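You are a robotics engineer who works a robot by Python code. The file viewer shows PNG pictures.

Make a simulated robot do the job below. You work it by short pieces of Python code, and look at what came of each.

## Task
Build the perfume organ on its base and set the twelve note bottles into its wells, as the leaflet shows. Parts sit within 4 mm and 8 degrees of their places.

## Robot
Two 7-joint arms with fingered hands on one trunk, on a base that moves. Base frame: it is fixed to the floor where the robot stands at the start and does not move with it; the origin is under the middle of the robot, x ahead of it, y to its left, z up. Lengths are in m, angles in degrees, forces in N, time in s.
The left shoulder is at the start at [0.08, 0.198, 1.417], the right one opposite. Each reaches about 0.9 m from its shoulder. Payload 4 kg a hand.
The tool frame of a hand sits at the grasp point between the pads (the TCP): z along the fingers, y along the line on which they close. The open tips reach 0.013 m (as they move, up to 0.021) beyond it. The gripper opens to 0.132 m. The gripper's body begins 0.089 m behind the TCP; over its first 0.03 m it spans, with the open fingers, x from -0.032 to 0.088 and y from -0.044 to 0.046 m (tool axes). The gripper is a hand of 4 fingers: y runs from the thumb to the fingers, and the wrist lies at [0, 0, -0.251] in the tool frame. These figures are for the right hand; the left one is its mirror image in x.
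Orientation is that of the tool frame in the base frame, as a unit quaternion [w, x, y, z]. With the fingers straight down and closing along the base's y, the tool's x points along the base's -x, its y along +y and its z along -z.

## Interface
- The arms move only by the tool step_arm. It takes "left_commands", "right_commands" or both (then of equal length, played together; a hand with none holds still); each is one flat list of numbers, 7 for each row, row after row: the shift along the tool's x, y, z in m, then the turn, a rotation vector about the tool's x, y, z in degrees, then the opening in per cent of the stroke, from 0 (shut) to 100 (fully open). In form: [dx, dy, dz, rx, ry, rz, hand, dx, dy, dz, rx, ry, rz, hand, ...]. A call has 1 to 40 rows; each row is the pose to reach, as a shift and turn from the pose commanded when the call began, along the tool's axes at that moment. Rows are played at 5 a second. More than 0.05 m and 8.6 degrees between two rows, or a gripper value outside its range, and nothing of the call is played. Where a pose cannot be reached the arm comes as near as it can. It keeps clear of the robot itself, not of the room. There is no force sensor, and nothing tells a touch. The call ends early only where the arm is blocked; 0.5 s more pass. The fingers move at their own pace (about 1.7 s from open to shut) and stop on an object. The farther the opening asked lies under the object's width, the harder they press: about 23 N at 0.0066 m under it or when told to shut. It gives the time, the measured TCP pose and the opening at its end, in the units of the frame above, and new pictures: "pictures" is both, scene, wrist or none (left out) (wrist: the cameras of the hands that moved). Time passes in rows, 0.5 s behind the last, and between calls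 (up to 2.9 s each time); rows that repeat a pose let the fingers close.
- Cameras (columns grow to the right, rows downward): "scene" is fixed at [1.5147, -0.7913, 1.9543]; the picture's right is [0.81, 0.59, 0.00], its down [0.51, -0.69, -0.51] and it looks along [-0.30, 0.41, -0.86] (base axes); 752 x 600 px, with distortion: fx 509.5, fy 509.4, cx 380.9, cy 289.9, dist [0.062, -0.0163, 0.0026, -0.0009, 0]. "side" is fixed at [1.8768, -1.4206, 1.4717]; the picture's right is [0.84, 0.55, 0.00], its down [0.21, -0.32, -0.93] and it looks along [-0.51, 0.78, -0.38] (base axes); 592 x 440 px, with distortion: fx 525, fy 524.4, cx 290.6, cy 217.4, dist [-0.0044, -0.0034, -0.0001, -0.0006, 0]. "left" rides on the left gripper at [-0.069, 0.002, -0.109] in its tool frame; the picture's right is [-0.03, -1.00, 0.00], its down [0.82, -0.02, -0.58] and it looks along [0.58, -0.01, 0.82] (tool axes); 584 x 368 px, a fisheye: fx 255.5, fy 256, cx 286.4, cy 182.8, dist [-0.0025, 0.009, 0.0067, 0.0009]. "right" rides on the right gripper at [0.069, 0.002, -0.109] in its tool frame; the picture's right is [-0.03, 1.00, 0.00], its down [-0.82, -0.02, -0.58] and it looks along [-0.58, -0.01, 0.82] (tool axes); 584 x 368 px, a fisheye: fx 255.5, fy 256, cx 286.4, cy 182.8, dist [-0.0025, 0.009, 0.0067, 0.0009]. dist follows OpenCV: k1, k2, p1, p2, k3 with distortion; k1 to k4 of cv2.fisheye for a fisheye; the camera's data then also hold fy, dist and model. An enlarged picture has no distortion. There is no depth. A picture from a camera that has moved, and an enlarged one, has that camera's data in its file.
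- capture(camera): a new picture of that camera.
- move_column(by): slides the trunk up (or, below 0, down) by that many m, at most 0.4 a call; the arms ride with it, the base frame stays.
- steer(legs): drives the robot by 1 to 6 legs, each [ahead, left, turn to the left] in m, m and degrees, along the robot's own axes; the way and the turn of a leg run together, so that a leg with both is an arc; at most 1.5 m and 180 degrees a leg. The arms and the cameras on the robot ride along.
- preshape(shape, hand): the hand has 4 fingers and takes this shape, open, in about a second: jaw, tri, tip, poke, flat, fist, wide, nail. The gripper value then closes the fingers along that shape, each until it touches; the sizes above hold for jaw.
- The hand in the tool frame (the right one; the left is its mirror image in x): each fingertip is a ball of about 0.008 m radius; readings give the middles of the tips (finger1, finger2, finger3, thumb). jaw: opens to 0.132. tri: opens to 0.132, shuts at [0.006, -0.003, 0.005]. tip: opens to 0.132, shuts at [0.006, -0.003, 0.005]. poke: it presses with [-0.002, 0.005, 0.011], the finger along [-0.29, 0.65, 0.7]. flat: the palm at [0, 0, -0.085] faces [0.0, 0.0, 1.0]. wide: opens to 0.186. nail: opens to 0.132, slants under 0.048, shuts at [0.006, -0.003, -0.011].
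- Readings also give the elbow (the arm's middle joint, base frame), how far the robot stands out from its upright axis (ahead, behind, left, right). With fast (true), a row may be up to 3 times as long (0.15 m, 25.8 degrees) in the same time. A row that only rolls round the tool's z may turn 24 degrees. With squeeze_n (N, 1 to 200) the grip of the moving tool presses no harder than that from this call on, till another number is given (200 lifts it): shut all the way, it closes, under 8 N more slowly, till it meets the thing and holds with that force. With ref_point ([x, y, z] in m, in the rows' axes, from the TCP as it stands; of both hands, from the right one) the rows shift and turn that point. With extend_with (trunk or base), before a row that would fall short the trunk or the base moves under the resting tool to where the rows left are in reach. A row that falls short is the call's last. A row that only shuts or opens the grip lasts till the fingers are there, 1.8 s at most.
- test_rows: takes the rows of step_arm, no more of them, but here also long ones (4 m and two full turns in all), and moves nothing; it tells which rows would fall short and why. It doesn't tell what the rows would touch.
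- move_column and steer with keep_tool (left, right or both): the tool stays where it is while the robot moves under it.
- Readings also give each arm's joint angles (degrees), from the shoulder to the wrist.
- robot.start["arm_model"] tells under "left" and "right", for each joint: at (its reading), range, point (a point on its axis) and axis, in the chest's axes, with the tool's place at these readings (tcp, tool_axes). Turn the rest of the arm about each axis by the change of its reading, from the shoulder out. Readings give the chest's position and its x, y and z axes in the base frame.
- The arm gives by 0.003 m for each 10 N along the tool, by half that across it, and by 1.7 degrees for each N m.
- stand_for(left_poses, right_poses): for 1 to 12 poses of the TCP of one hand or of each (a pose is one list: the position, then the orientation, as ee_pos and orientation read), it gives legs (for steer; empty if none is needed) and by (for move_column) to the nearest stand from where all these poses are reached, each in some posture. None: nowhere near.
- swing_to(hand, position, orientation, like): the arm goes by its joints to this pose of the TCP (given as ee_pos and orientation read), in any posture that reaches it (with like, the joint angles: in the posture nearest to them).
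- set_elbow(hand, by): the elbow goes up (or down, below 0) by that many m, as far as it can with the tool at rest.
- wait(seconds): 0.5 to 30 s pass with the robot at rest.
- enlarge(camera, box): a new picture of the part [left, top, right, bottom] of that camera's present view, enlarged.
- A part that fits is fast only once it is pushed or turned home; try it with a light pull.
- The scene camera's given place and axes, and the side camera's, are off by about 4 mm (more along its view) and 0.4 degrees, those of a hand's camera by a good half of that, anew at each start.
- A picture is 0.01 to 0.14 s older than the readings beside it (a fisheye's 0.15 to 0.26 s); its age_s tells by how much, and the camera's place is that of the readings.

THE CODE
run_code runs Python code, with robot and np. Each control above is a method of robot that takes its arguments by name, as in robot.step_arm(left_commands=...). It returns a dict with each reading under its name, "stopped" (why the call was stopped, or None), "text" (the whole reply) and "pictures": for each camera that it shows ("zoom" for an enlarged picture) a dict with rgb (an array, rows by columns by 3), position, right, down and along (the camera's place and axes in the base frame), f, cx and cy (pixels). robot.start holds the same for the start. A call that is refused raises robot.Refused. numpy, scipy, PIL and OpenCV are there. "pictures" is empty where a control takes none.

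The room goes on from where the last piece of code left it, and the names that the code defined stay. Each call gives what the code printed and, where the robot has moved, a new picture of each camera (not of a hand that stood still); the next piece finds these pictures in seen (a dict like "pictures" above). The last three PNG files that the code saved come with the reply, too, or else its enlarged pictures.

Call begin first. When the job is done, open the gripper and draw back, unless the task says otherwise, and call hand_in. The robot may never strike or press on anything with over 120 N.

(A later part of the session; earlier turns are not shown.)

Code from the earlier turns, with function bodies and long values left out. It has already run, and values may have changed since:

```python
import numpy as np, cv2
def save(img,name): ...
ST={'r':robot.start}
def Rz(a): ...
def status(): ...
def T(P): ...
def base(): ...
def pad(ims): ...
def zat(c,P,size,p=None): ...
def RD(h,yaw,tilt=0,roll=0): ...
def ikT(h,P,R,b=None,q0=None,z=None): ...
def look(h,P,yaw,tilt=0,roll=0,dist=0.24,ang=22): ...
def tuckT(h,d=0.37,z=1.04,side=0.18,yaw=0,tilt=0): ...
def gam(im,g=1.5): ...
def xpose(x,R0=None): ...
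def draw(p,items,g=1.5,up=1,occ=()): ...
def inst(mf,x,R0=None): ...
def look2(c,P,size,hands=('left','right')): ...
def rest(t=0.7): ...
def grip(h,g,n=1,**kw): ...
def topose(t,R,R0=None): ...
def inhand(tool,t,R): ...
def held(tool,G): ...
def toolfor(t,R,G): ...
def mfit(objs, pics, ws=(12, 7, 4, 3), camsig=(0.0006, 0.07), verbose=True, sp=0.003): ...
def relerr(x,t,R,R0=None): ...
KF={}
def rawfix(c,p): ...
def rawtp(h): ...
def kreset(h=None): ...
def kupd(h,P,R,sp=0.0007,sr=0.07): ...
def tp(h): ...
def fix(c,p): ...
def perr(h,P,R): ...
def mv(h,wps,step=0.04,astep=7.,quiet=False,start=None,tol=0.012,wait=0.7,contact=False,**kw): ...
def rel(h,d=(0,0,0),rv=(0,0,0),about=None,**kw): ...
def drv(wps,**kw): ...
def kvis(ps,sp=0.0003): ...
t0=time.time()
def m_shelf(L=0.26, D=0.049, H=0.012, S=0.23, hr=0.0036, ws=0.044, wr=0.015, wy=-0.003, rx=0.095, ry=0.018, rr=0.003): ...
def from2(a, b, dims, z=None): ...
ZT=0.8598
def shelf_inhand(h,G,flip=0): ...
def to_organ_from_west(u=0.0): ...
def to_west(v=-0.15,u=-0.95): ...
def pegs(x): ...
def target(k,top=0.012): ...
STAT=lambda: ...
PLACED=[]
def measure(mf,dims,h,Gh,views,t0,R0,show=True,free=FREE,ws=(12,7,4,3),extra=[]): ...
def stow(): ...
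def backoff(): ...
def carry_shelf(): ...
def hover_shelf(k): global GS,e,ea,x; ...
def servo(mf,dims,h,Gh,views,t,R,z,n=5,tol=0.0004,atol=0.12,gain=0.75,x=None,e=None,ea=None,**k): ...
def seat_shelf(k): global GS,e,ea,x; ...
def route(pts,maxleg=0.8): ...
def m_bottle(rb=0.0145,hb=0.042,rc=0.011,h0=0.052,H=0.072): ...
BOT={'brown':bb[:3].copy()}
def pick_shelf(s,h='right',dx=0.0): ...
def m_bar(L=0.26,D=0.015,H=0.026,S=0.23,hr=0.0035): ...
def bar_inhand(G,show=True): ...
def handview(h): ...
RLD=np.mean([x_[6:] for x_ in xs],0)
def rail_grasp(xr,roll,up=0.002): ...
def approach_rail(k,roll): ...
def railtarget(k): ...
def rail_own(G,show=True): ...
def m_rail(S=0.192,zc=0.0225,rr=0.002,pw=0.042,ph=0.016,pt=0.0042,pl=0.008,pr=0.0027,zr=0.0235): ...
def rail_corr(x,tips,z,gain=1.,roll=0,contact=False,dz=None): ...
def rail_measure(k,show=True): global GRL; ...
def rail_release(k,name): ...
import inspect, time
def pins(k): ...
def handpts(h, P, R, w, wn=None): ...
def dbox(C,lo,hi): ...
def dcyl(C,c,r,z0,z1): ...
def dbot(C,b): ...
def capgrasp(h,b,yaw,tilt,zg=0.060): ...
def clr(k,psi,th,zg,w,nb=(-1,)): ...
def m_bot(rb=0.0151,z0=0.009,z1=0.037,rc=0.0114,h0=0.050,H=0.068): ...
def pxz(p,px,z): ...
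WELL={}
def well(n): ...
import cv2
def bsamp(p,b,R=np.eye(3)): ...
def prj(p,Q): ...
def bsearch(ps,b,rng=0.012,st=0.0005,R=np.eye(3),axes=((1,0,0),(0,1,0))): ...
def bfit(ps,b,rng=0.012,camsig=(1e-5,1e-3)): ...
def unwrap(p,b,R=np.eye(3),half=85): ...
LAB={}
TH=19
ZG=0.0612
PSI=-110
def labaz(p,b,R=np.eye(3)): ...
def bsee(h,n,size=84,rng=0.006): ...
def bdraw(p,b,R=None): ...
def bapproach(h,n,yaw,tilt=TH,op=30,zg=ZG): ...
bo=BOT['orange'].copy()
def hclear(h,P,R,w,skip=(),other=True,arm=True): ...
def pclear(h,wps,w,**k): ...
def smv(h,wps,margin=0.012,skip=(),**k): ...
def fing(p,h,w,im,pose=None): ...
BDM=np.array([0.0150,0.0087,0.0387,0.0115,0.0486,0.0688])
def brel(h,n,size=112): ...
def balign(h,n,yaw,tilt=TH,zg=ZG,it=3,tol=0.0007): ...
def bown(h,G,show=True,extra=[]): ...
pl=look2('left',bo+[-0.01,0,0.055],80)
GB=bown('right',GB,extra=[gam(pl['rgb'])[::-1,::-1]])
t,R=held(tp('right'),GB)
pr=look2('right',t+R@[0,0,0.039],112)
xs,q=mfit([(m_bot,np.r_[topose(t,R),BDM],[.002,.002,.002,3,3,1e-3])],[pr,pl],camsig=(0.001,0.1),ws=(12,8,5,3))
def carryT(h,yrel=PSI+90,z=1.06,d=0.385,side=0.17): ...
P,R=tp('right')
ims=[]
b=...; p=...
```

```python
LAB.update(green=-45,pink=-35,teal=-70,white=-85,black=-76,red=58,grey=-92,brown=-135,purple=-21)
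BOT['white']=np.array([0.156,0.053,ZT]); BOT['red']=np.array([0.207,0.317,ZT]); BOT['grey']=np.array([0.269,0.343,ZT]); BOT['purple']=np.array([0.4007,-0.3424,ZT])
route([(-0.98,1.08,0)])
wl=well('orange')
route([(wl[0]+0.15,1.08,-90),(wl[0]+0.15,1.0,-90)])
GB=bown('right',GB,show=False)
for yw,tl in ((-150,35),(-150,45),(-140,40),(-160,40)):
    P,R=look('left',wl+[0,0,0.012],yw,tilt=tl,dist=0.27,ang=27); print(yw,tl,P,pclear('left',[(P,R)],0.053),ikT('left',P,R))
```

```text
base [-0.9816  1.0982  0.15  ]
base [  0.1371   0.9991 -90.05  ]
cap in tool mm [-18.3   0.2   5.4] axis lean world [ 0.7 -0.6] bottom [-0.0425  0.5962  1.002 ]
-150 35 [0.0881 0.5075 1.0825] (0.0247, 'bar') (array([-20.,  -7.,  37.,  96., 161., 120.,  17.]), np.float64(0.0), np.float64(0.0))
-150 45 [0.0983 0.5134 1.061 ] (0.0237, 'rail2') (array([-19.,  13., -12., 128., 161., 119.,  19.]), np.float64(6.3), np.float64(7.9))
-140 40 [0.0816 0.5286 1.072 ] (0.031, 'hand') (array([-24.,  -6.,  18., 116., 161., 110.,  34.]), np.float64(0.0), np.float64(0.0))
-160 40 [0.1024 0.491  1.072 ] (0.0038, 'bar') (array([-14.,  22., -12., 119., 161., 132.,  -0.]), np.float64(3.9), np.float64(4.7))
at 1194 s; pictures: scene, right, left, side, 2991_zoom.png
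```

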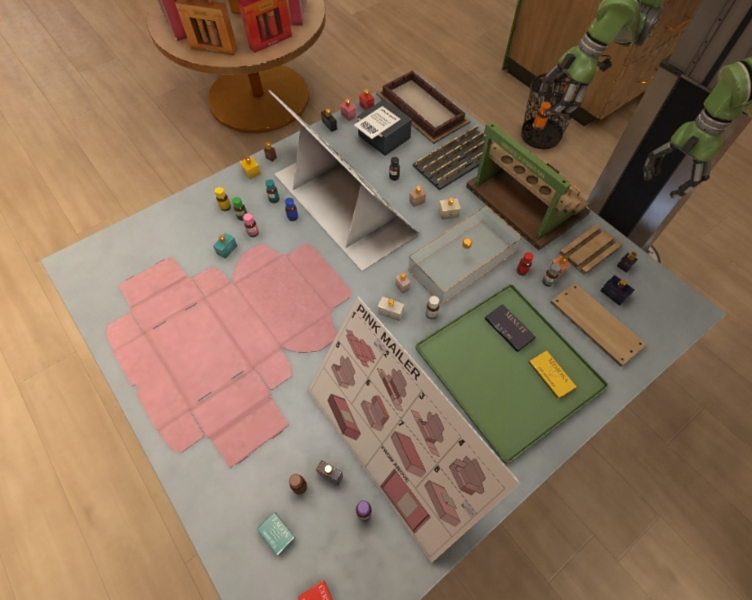

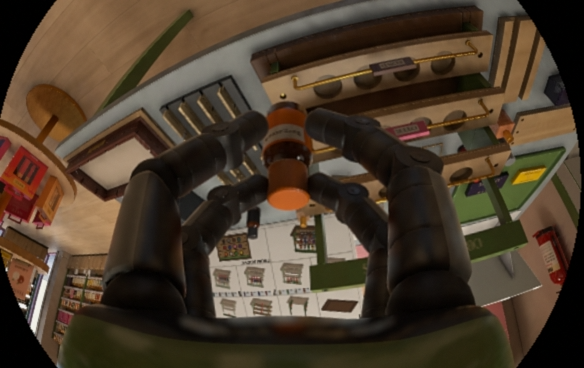

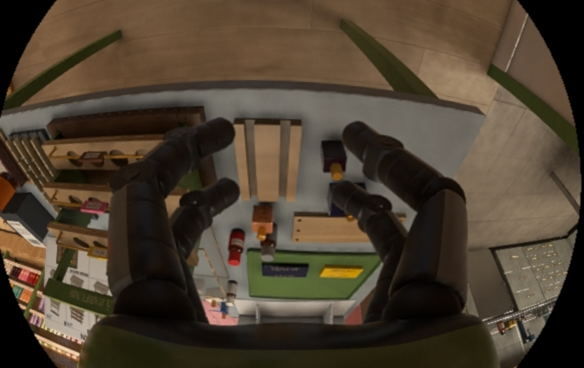

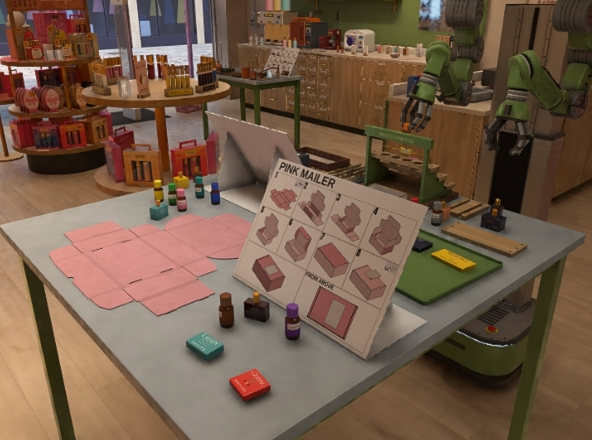

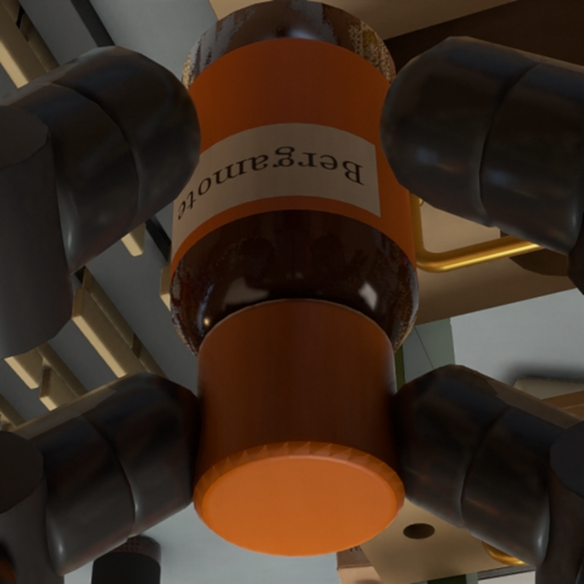

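```python
INW={}
def railx(k):
    t,R=railtarget(k); return np.r_[topose(t-[0,0,0.0012],R),RLD]
def organ(k):
    o=[(m_shelf,PLACED[j][1],None) for j in range(3)]+[(m_bar,PLACED[3][1],None)]+[(m_rail,railx(j),[.0005,.0005,.0005,2,.1,.1]) for j in range(3)]
    return o+[(m_bot,np.r_[b,0,0,0,BDM],[.0006,.0006,.0003,.5,.5,1e-3]) for n_,b in INW.items() if abs(WELL[n_][0]-k)<=1]
def bmeas(h,n,show=True,ws=(12,8,5,3)):
    global GB
    g='left' if h=='right' else 'right'; k=WELL[n][0]; wl=well(n); t,R=held(tp(h),GB)
    V=[look2(g,(wl+t)/2+[0,0,0.018],76),look2(h,t+R@[0,0,0.039],112),look2(g,wl+[0.03*(1 if h=='right' else -1),0.02,-0.01],170),look2(h,wl+[0.0,0.05,-0.02],230)]
    objs=[(m_bot,np.r_[topose(t,R),BDM],[.002,.002,.002,2,2,1e-3])]+organ(k)
    xs,ps=mfit(objs,V,verbose=False,camsig=(0.0012,0.12),ws=ws,sp=0.002); t,R=xpose(xs[0]); kvis(ps)
    GB=inhand(ps[1]['tool'] if KF[h]['free'] else tp(h),t,R); e=t-wl; lean=np.degrees(R[:2,2])
    print(n,'bottom-well mm',np.round(e*1000,1),'lean',np.round(lean,1),'label az %.1f'%np.degrees(np.arctan2(R[1,0],R[0,0])))
    if show:
        it=[inst(o[0],x) for o,x in zip(objs,xs)]; save(pad([draw(p,it)[::-1,::-1] for p in (ps[:3] if show is True else [ps[i] for i in show])]),'a.png')
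    return e,lean,t
def btool(h,b): return toolfor(np.array(b),Rz(89.15),GB)
n='orange'; h='right'; wl=well(n)
Ph,Rh=btool(h,wl+[0,0.03,0.042]); P,R=tp(h)
print(smv(h,[(P*[1,1,0]+[0,0,Ph[2]],R),(Ph,Rh)],step=0.025))
P,R=look('left',wl+[0,0,0.012],-143,tilt=36,dist=0.30,ang=27)
print(smv('left',[([0.24,0.6,1.1],tp('left')[1]),(P,R)]))
t0=time.time(); e,lean,t=bmeas(h,n); print(time.time()-t0)
```

```text
(0.0375, 'bar')
Traceback (most recent call last):
  File "code131", line 23, in <module>
    print(smv('left',[([0.24,0.6,1.1],tp('left')[1]),(P,R)]))
          ~~~^^^^^^^^^^^^^^^^^^^^^^^^^^^^^^^^^^^^^^^^^^^^^^^
  File "code123", line 34, in smv
    if c[0]<margin: raise Short('too close: %s'%(c,))
                    ^^^^^^^^^^^^^^^^^^^^^^^^^^^^^^^^^
Short: too close: (0.0076, 'hand')
at 1197 s; pictures: scene, right, side
```

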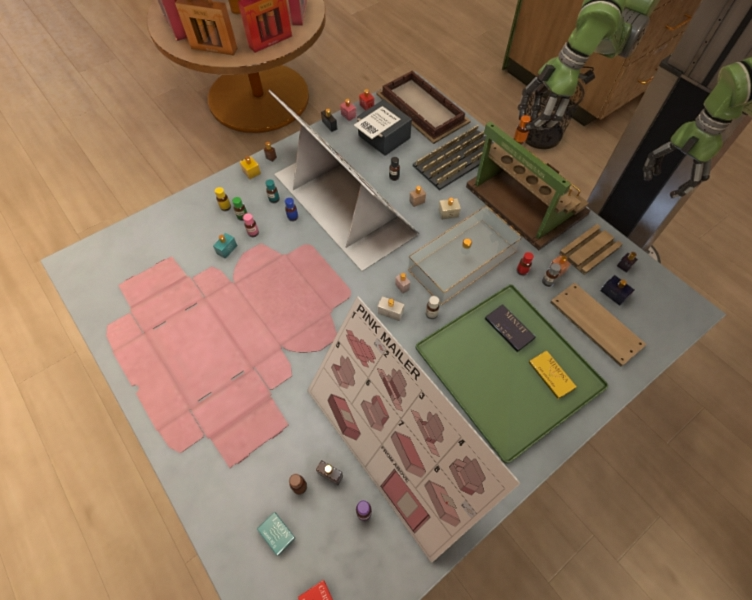

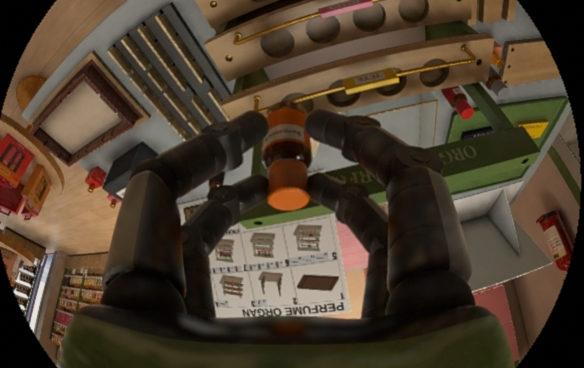

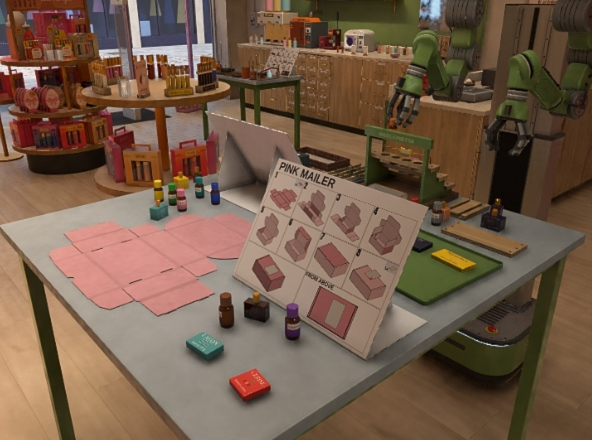

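```python
for yw,tl,ds in ((-150,33,0.33),(-150,36,0.35),(-145,38,0.35),(-155,33,0.35),(-140,42,0.35),(-135,45,0.35)):
    P,R=look('left',wl+[0,0,0.012],yw,tilt=tl,dist=ds,ang=27); print(yw,tl,ds,P,pclear('left',[([0.26,0.6,1.1],tp('left')[1]),(P,R)],0.04),ikT('left',P,R))
```

```text
-150 33 0.33 [0.1307 0.5321 1.1166] (0.0271, 'hand') (array([-15., -14.,  47.,  99., 153., 135.,   7.]), np.float64(0.0), np.float64(0.0))
-150 36 0.35 [0.151  0.5438 1.1168] (0.046, 'hand') (array([-11., -19.,  46., 104., 159., 133.,   5.]), np.float64(0.0), np.float64(0.0))
-145 38 0.35 [0.1454 0.5601 1.1101] (0.042, 'hand') (array([-13., -23.,  43., 111., 161., 125.,  15.]), np.float64(0.0), np.float64(0.0))
-155 33 0.35 [0.1529 0.5264 1.1266] (0.05, 'hand') (array([-10., -13.,  50.,  96., 153., 142.,  -5.]), np.float64(0.0), np.float64(0.0))
-140 42 0.35 [0.1406 0.5781 1.0963] (0.0489, 'hand') (array([-16.,  -3.,  -7., 144., 161., 121.,  25.]), np.float64(0.1), np.float64(0.1))
-135 45 0.35 [0.1321 0.5943 1.0857] (0.0561, 'hand') (array([-22., -12.,  -2., 144., 161., 107.,  39.]), np.float64(1.0), np.float64(1.1))
at 1197 s; pictures: none, as the robot has not moved
```

```python
def watchpose(n,g='left'):
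    wl=well(n); return look(g,wl+[0,0,0.012],-150 if g=='left' else -30,tilt=36,dist=0.35,ang=27)
P,R=watchpose(n)
print(smv('left',[([0.26,0.6,1.1],tp('left')[1],30),(P,R)]))
t0=time.time(); e,lean,t=bmeas(h,n,show=(0,2,3)); print(time.time()-t0)
```

```text
(0.0425, 'hand')
orange bottom-well mm [ 0.7 29.1 47.6] lean [-0.9 -0. ] label az 89.3
11.942674160003662
at 1201 s; pictures: scene, left, side, a.png
```

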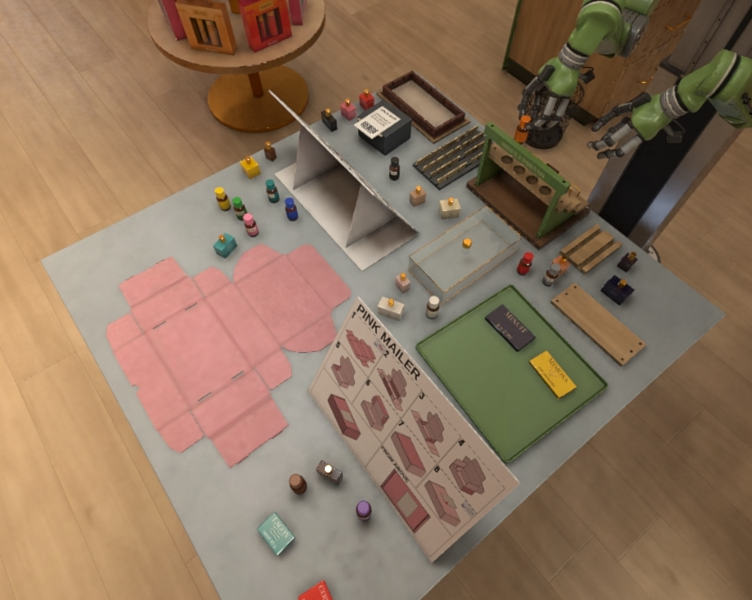

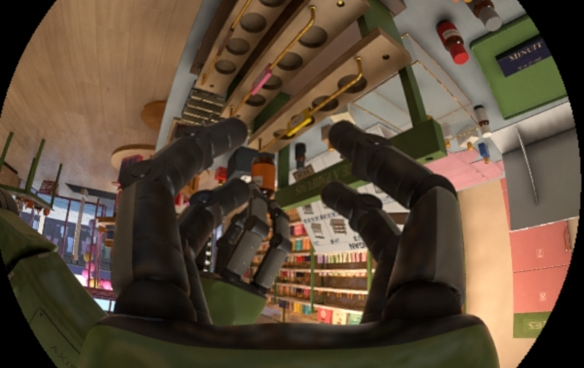

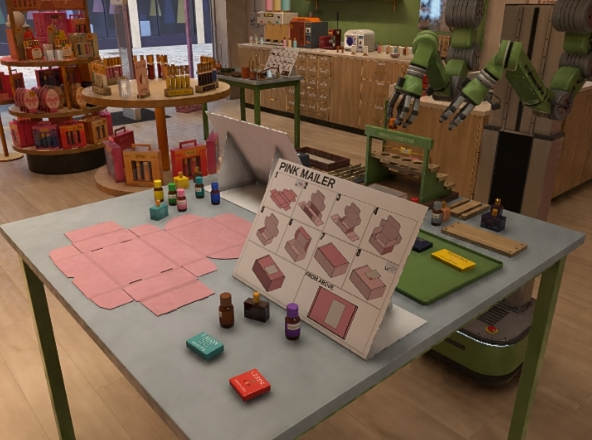

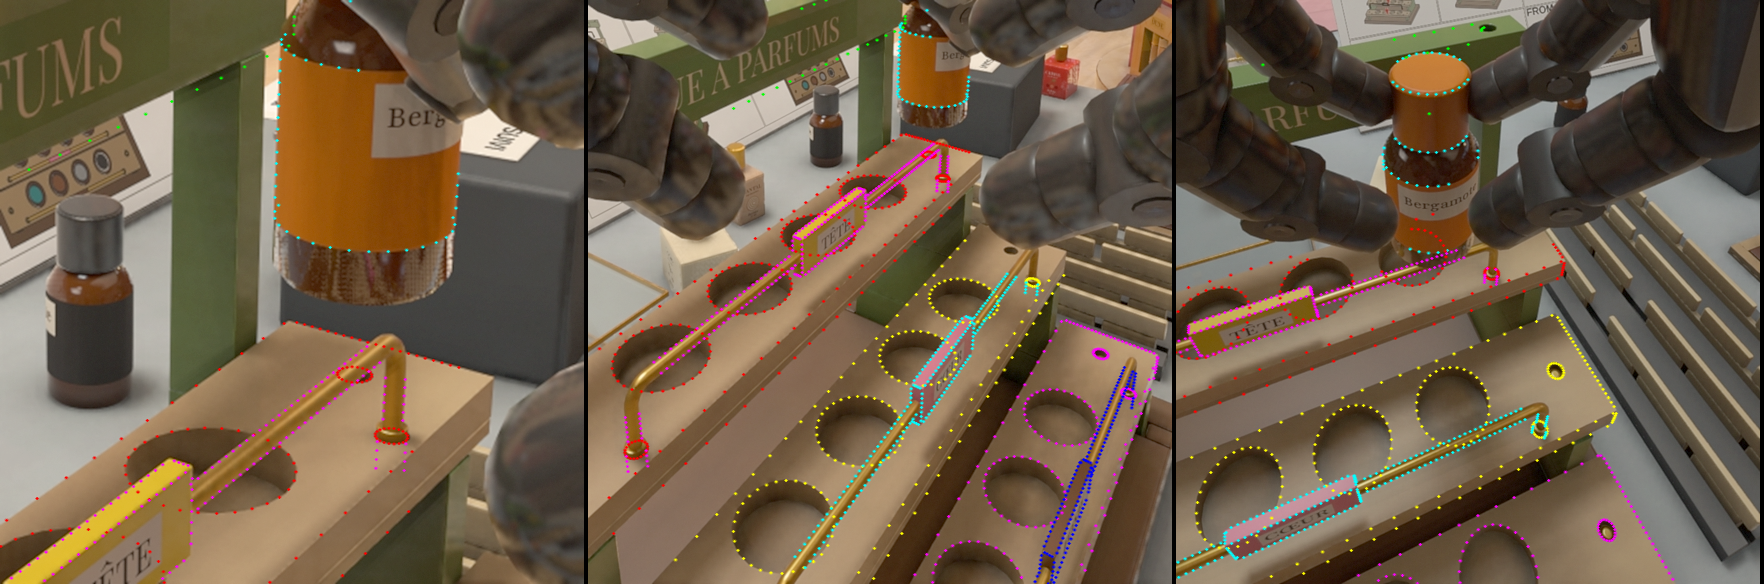

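```python
print(Ph, tp('right')[0], T(np.array(ST['r']['right_ee_pos'])), GB[0]+GB[1]@[0,0,ZG], PLACED[3][1], wl)
print(ST['r']['right_joint angles'] if 'right_joint angles' in ST['r'] else [k_ for k_ in ST['r']])
status()
```

```text
[-0.0083  0.4988  1.0947] [-0.0085  0.4978  1.1   ] [-0.0079  0.4971  1.0999] [-0.0182  0.0002  0.0051] [ 0.0508  0.4211  1.0849  0.      0.     -0.8605  0.26    0.0158  0.03    0.23    0.0035] [-0.0147  0.4509  0.9926]
[-13.0, -16.5, 57.4, 89.0, 108.8, 148.3, 57.4]
time 1201.1
robot x, y, heading [1.4988, 0.6642, -105.1]
stands out [0.537, 0.275, 0.277, 0.279]
chest position [1.4962, 0.6598, 1.4348]
trunk travel left (down, up) [-0.843, -0.003]
left_ee_pos [1.3923, 0.2218, 1.1196]
left_joint angles [-10.8, -25.2, 55.8, 99.2, 161.2, 128.7, 7.0]
left_elbow [1.6481, 0.492, 1.1517]
left_grip_width 0.0399
right_ee_pos [1.2284, 0.2171, 1.0999]
right_joint angles [-13.0, -16.5, 57.4, 89.0, 108.8, 148.3, 57.4]
right_elbow [1.2799, 0.5447, 1.1654]
right_grip_width 0.0175
at 1201 s; pictures: none, as the robot has not moved
```

```python
def bmove(h,n,e,lean,t,target,gain=1.,lg=0.7,**k):
    d=np.array(target)-e; d[:2]*=gain; rv=np.array([lean[1],-lean[0],0])*lg
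    k.setdefault('step',0.004); rel(h,d,rv,about=t,quiet=True,**k)
bmove(h,n,e,lean,t,[0,0.001,0.038],step=0.008); e,lean,t=bmeas(h,n,show=False)
bmove(h,n,e,lean,t,[0,0.0005,0.015],step=0.006); e,lean,t=bmeas(h,n,show=False)
bmove(h,n,e,lean,t,[0,0,0.003],gain=0.8); e,lean,t=bmeas(h,n,show=(0,1,3))
print(hclear(h,*tp(h),0.019))
```

```text
orange bottom-well mm [-0.9  1.  34.4] lean [0.1 0. ] label az 89.3
orange bottom-well mm [ 1.6 -0.  16.2] lean [-0.7  0.3] label az 89.4
orange bottom-well mm [-1.3 -0.2  2.9] lean [1.2 1.1] label az 89.4
(0.0042, 'bar')
at 1207 s; pictures: scene, right, side, a.png
```

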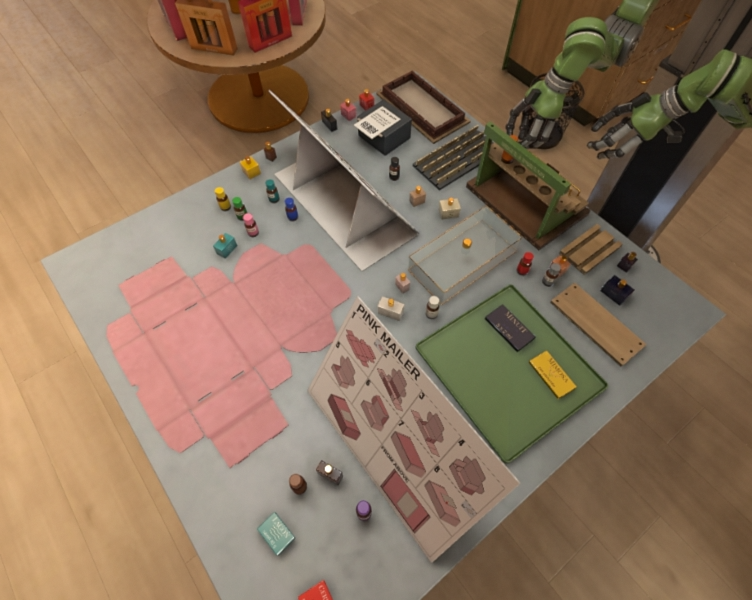

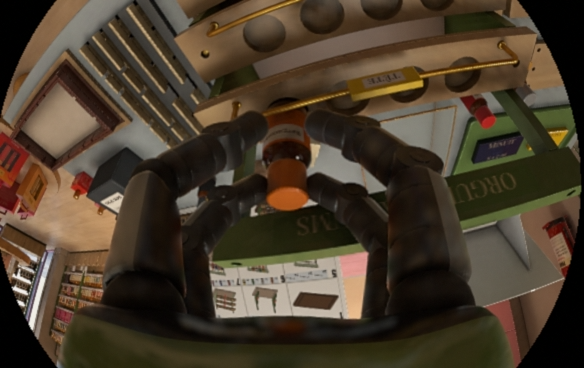

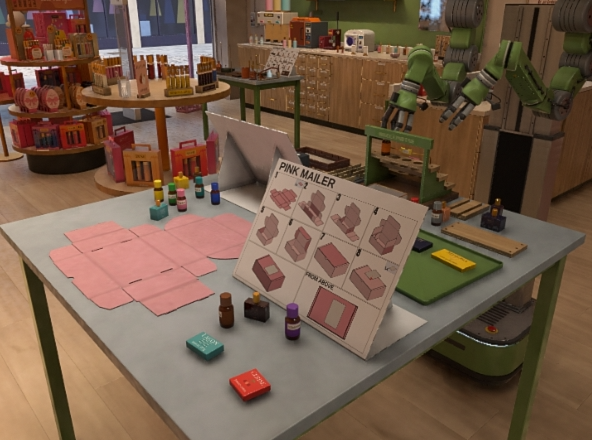

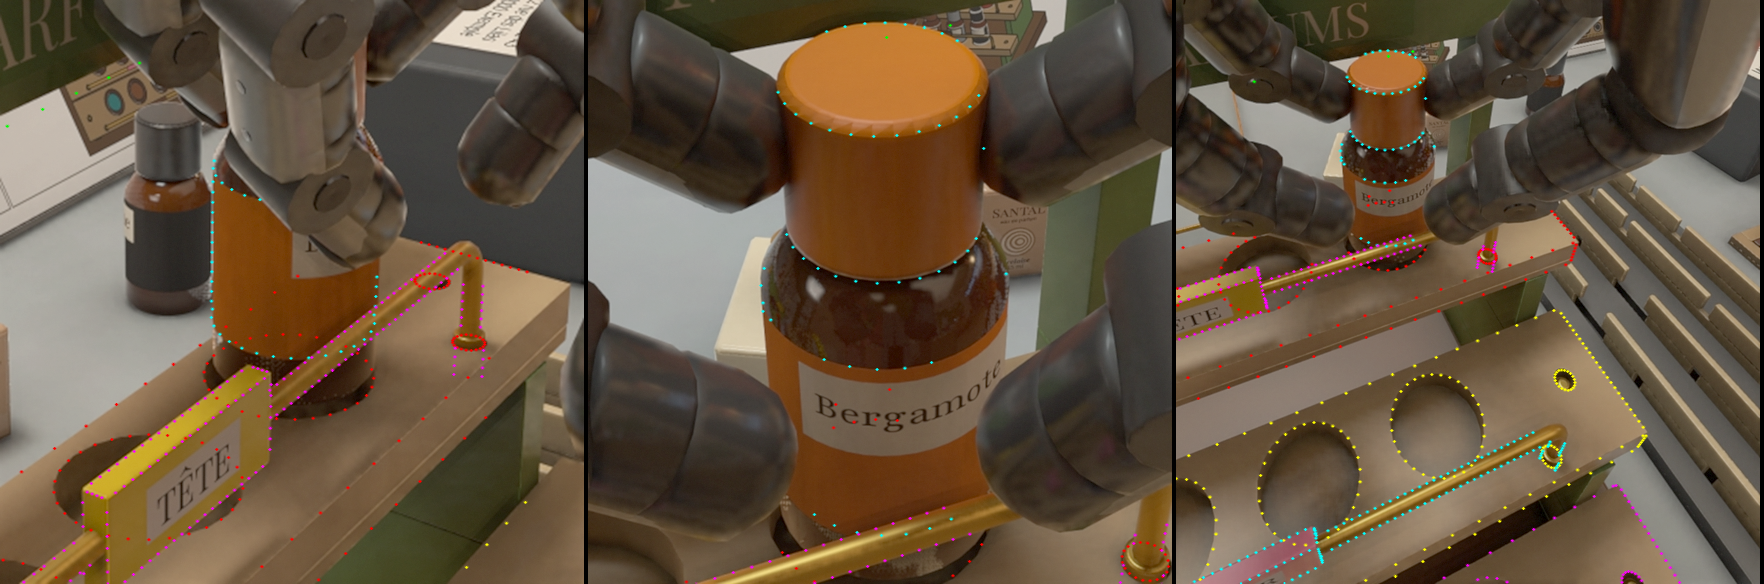

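```python
def bmeas(h,n,show=(0,1,3),ws=(10,6,4,3),sl=0.35,G0=None):
    global GB
    g='left' if h=='right' else 'right'; k=WELL[n][0]; wl=well(n); t,R=held(tp(h),GB if G0 is None else G0)
    V=[look2(g,(wl+t)/2+[0,0,0.018],70),look2(h,t+R@[0,0,0.036],118),look2(g,wl+[0.03*(1 if h=='right' else -1),0.02,-0.01],170),look2(h,wl+[0.0,0.05,-0.02],230)]
    objs=[(m_bot,np.r_[topose(t,R),BDM],[.002,.002,.002,sl,sl,1e-3])]+[o for o in organ(k) if o[0] is not m_bar]
    xs,ps=mfit(objs,V,verbose=False,camsig=(0.0012,0.12),ws=ws,sp=0.0015); t,R=xpose(xs[0]); kvis(ps)
    GB=inhand(ps[1]['tool'] if KF[h]['free'] else tp(h),t,R); e=t-wl; lean=np.degrees(R[:2,2])
    print(n,'bottom-well mm',np.round(e*1000,1),'lean',np.round(lean,1),'cap in tool',np.round((GB[0]+GB[1]@[0,0,ZG])*1000,1))
    if show:
        it=[inst(o[0],x) for o,x in zip(objs,xs)]; save(pad([draw(ps[i],it)[::-1,::-1] for i in show]),'a.png')
    return e,lean,t
P,R=tp(h); tt,RR=held((P,R),GB); c=tt+RR@[0,0,ZG]; GB=inhand((P,R),c-[0,0,ZG],Rz(89.15))
e,lean,t=bmeas(h,n,show=None); e,lean,t=bmeas(h,n)
```

```text
orange bottom-well mm [-0.5  0.9  2.8] lean [ 0.1 -0.1] cap in tool [-18.   -0.3   5.3]
orange bottom-well mm [-0.5  0.8  2.8] lean [ 0.1 -0.1] cap in tool [-18.   -0.3   5.2]
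at 1207 s; pictures: a.png
```

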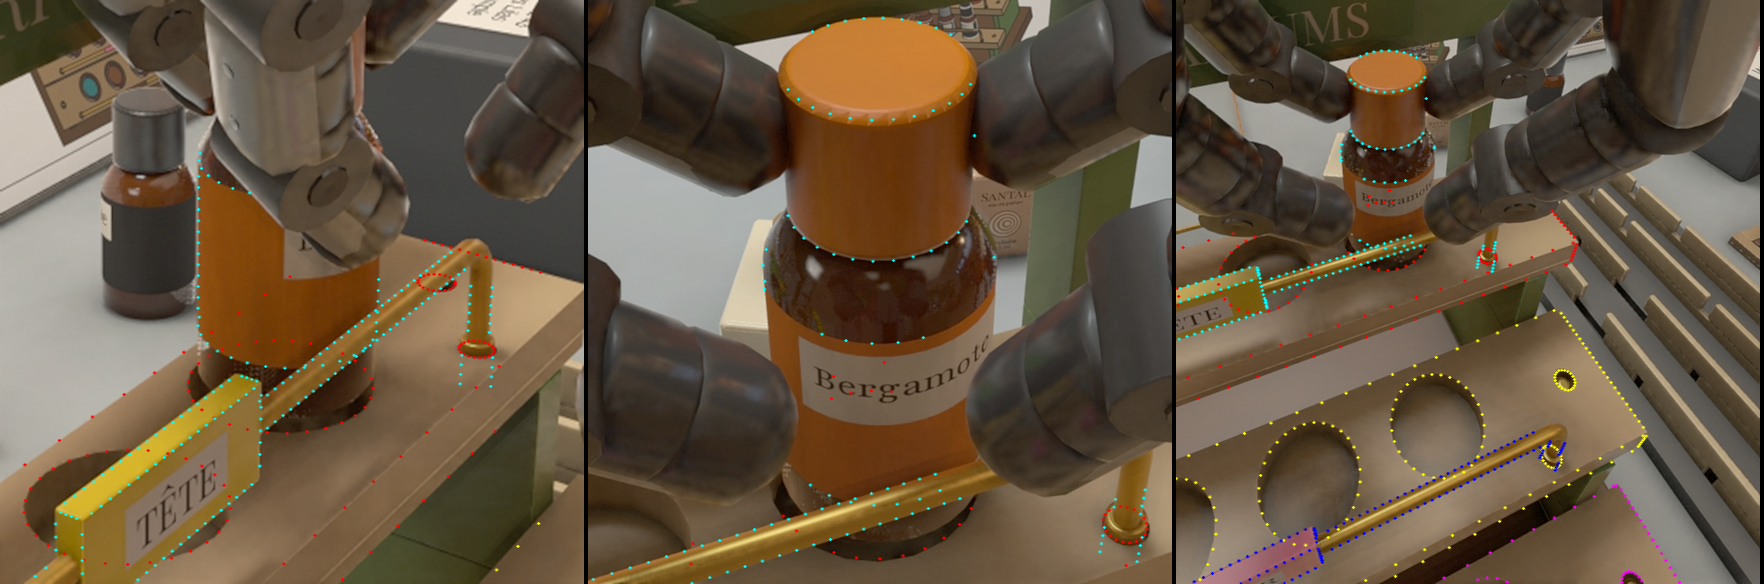

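```python
for i in range(3):
    bmove(h,n,e,lean,t,[0,0,0.0018],gain=0.7,lg=0); e,lean,t=bmeas(h,n,show=None)
    if np.linalg.norm(e[:2])<0.00055: break
bmove(h,n,e,lean,t,[0,0,-0.0035],gain=0.3,lg=0,step=0.002,contact=True); e,lean,t=bmeas(h,n)
```

```text
orange bottom-well mm [0.5 0.3 2.5] lean [0.4 0. ] cap in tool [-18.    0.3   5.2]
orange bottom-well mm [-0.6 -0.   1.3] lean [0.4 0.1] cap in tool [-18.2   0.2   5.6]
orange bottom-well mm [-0.4 -0.6  1.7] lean [0.2 0.7] cap in tool [-18.1  -0.4   5.2]
orange bottom-well mm [-0.3  0.9 -3.4] lean [0.3 0.2] cap in tool [-17.6  -0.7   4.9]
at 1214 s; pictures: scene, right, side, a.png
```

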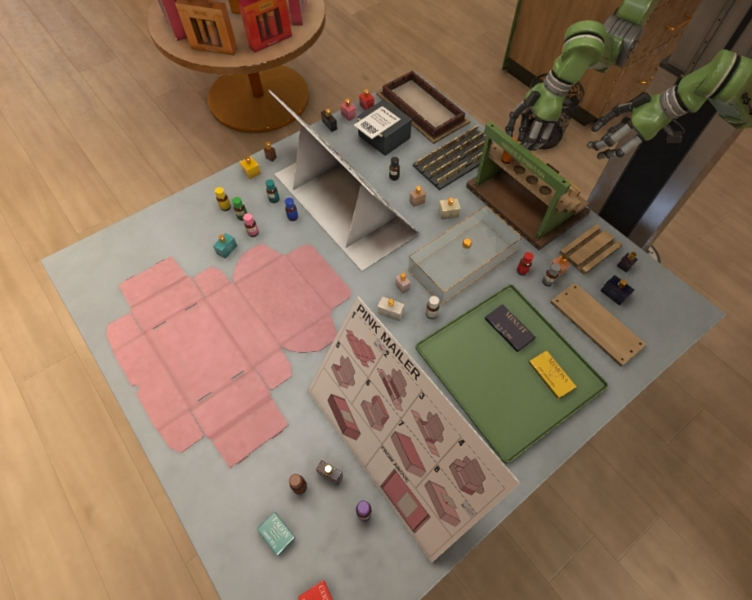

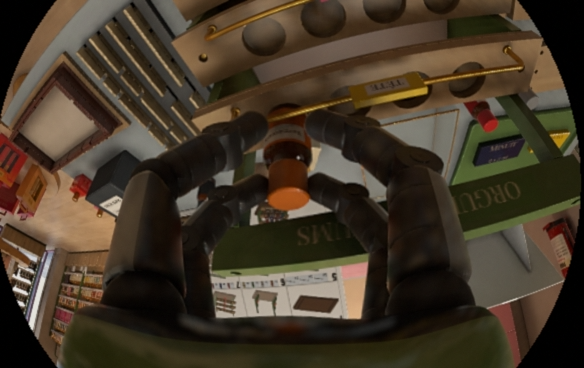

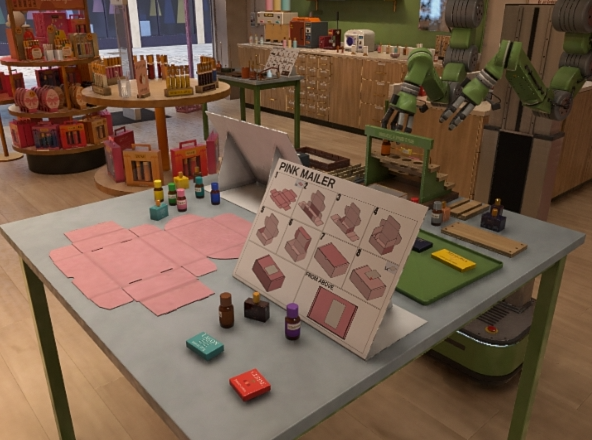

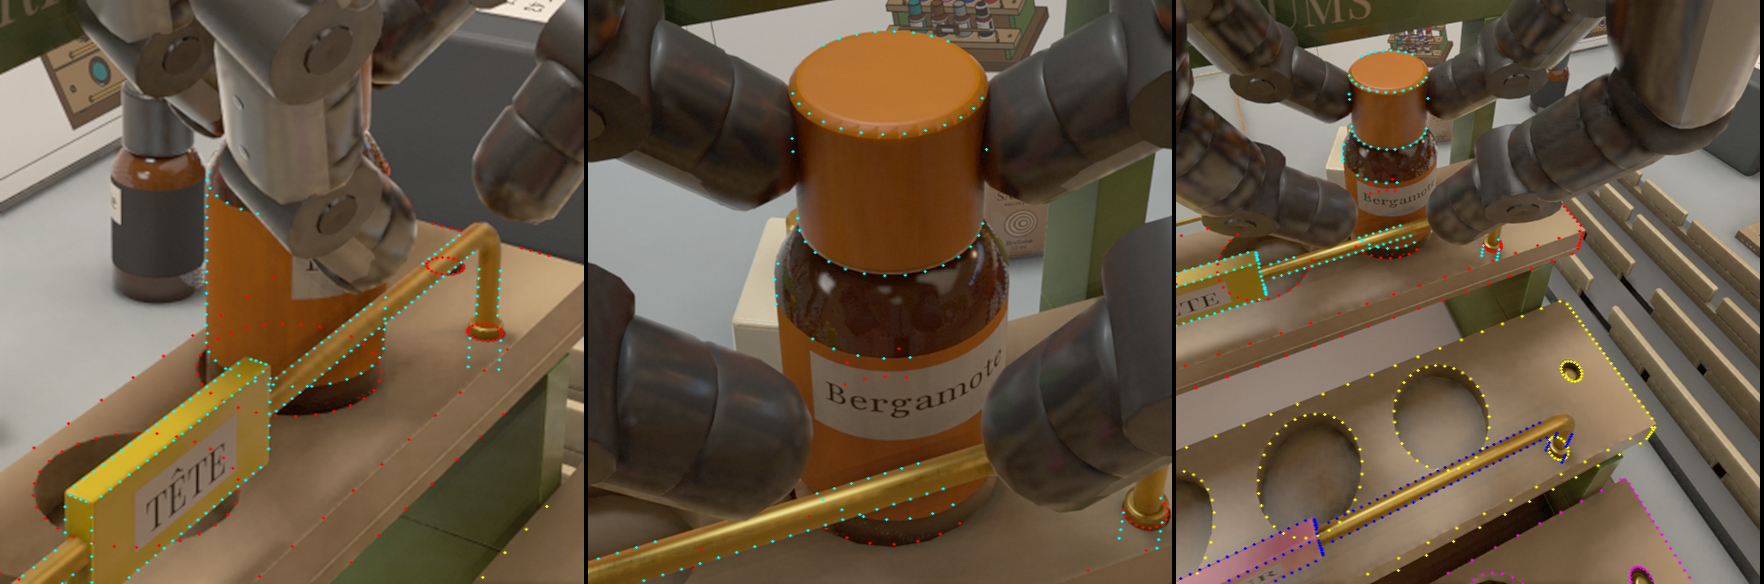

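```python
bmove(h,n,e,lean,t,[0,0,-0.007],gain=0.6,lg=0,step=0.002,contact=True); e,lean,t=bmeas(h,n,show=None); print(tp(h)[0])
bmove(h,n,e,lean,t,[0,0,-0.009],gain=0.3,lg=0,step=0.002,contact=True); e,lean,t=bmeas(h,n); print(tp(h)[0]); print(hclear(h,*tp(h),0.019,skip=('bar',)))
```

```text
orange bottom-well mm [ 0.4 -0.6 -6.8] lean [0.5 0.1] cap in tool [-18.3   0.3   5. ]
[-0.0076  0.4683  1.0455]
orange bottom-well mm [ 1.3  0.8 -7.6] lean [ 0.3 -0. ] cap in tool [-17.6   0.7   3.3]
[-0.0077  0.4685  1.0434]
(0.0087, 'rail2')
at 1217 s; pictures: scene, right, side, a.png
```

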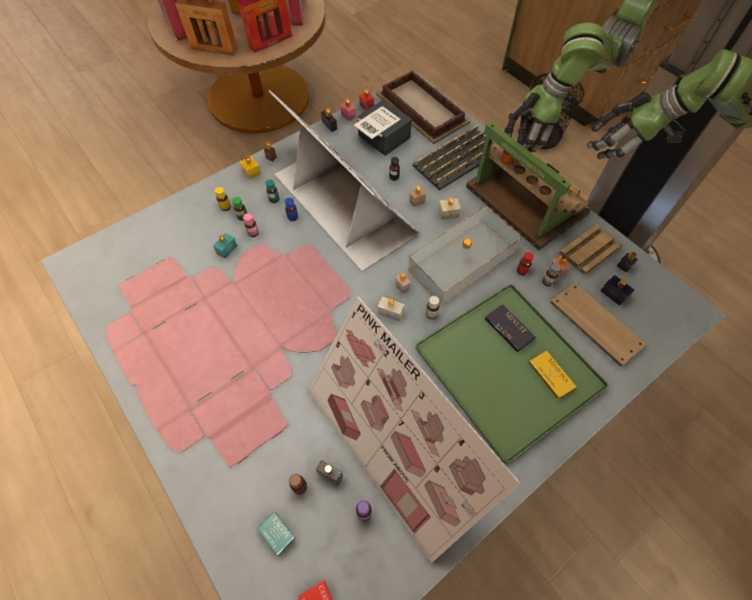

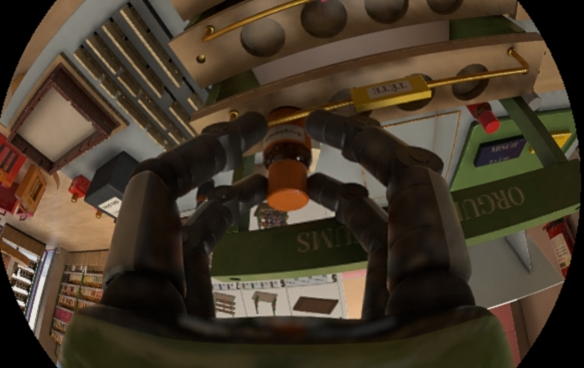

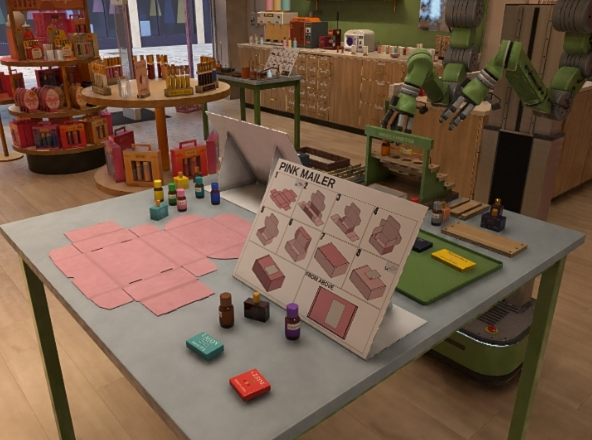

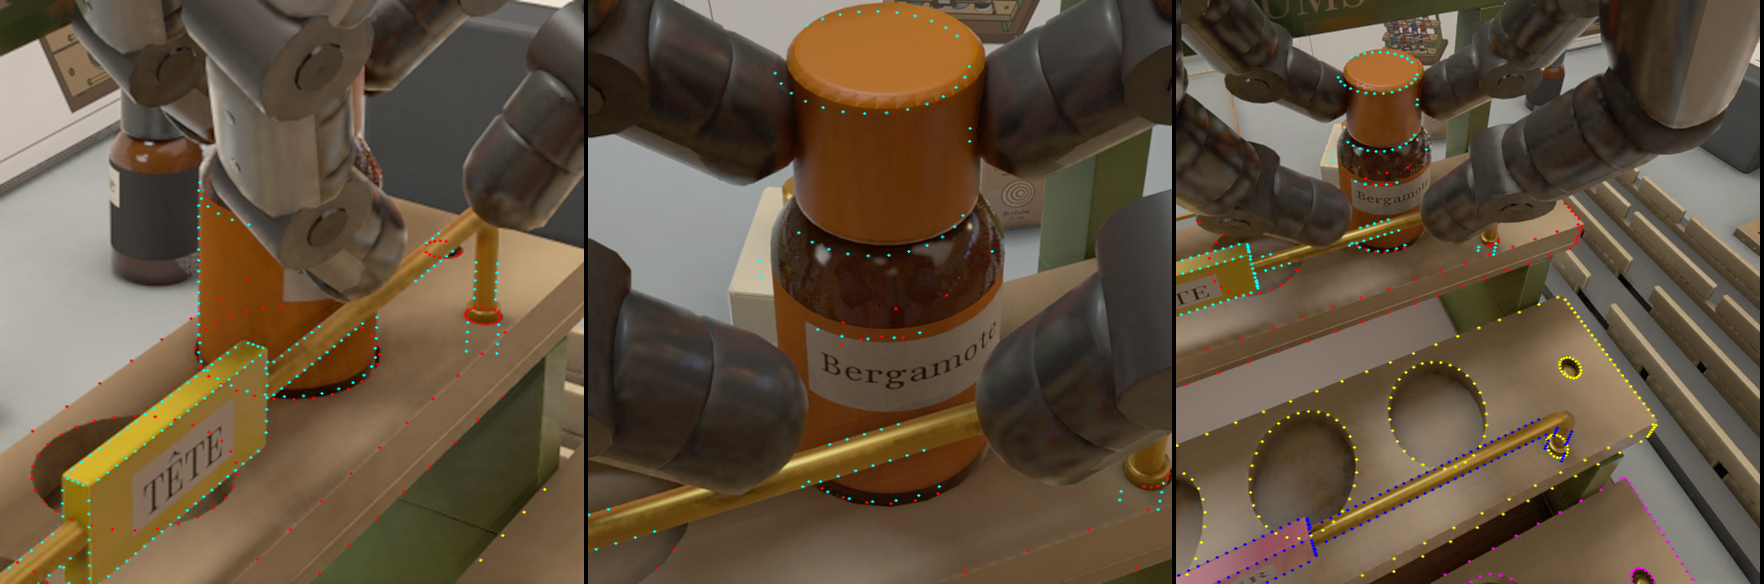

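```python
def brelease(h,n,up=0.001):
    rel(h,[0,0,up],step=0.002,contact=True,quiet=True)
    P,R=tp(h); mv(h,[(P,R,21.5)]*4,contact=True,quiet=True); print('opening',ST['r'][h+'_grip_width'])
    P,R=tp(h); f=-R[:,2]*[1,1,0]; f/=np.linalg.norm(f)
    mv(h,[(P+f*0.008+[0,0,0.008],R),(P+f*0.02+[0,0,0.022],R)],step=0.004,quiet=True)
    mv(h,[(P+f*0.06+[0,0,0.05],R,40)],step=0.02,quiet=True)
def bcheck(h,n,show=(0,1)):
    g='left' if h=='right' else 'right'; k=WELL[n][0]; wl=well(n); b=wl+[0,0,-0.0075]
    V=[look2(g,b+[0,0,0.035],70),look2(h,b+[0,0,0.035],90),look2(g,wl+[0.03*(1 if h=='right' else -1),0.02,-0.01],170),look2(h,wl+[0.0,0.03,-0.02],200)]
    INW.pop(n,None); objs=[(m_bot,np.r_[b,0,0,0,BDM],[.001,.001,.002,1,1,1e-3])]+[o for o in organ(k) if o[0] is not m_bar]
    xs,ps=mfit(objs,V,verbose=False,camsig=(0.0012,0.12),ws=(10,6,4,3),sp=0.0015); t,R=xpose(xs[0]); kvis(ps)
    a,sc,im=labaz(ps[1],t); print(n,'bottom-well mm',np.round((t-wl)*1000,1),'lean',np.round(np.degrees(R[:2,2]),1),'label %.1f (%.0f)'%(a,sc))
    INW[n]=t; BOT[n]=t
    it=[inst(m_bot,xs[0])]; save(pad([draw(ps[i],it)[::-1,::-1] for i in show]+[im]),'a.png')
brelease(h,n); bcheck(h,n)
```

```text
opening 0.0275
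orange bottom-well mm [-0.3  0.  -7.3] lean [-0.2  0.2] label 86.5 (179)
at 1225 s; pictures: scene, right, side, a.png
```

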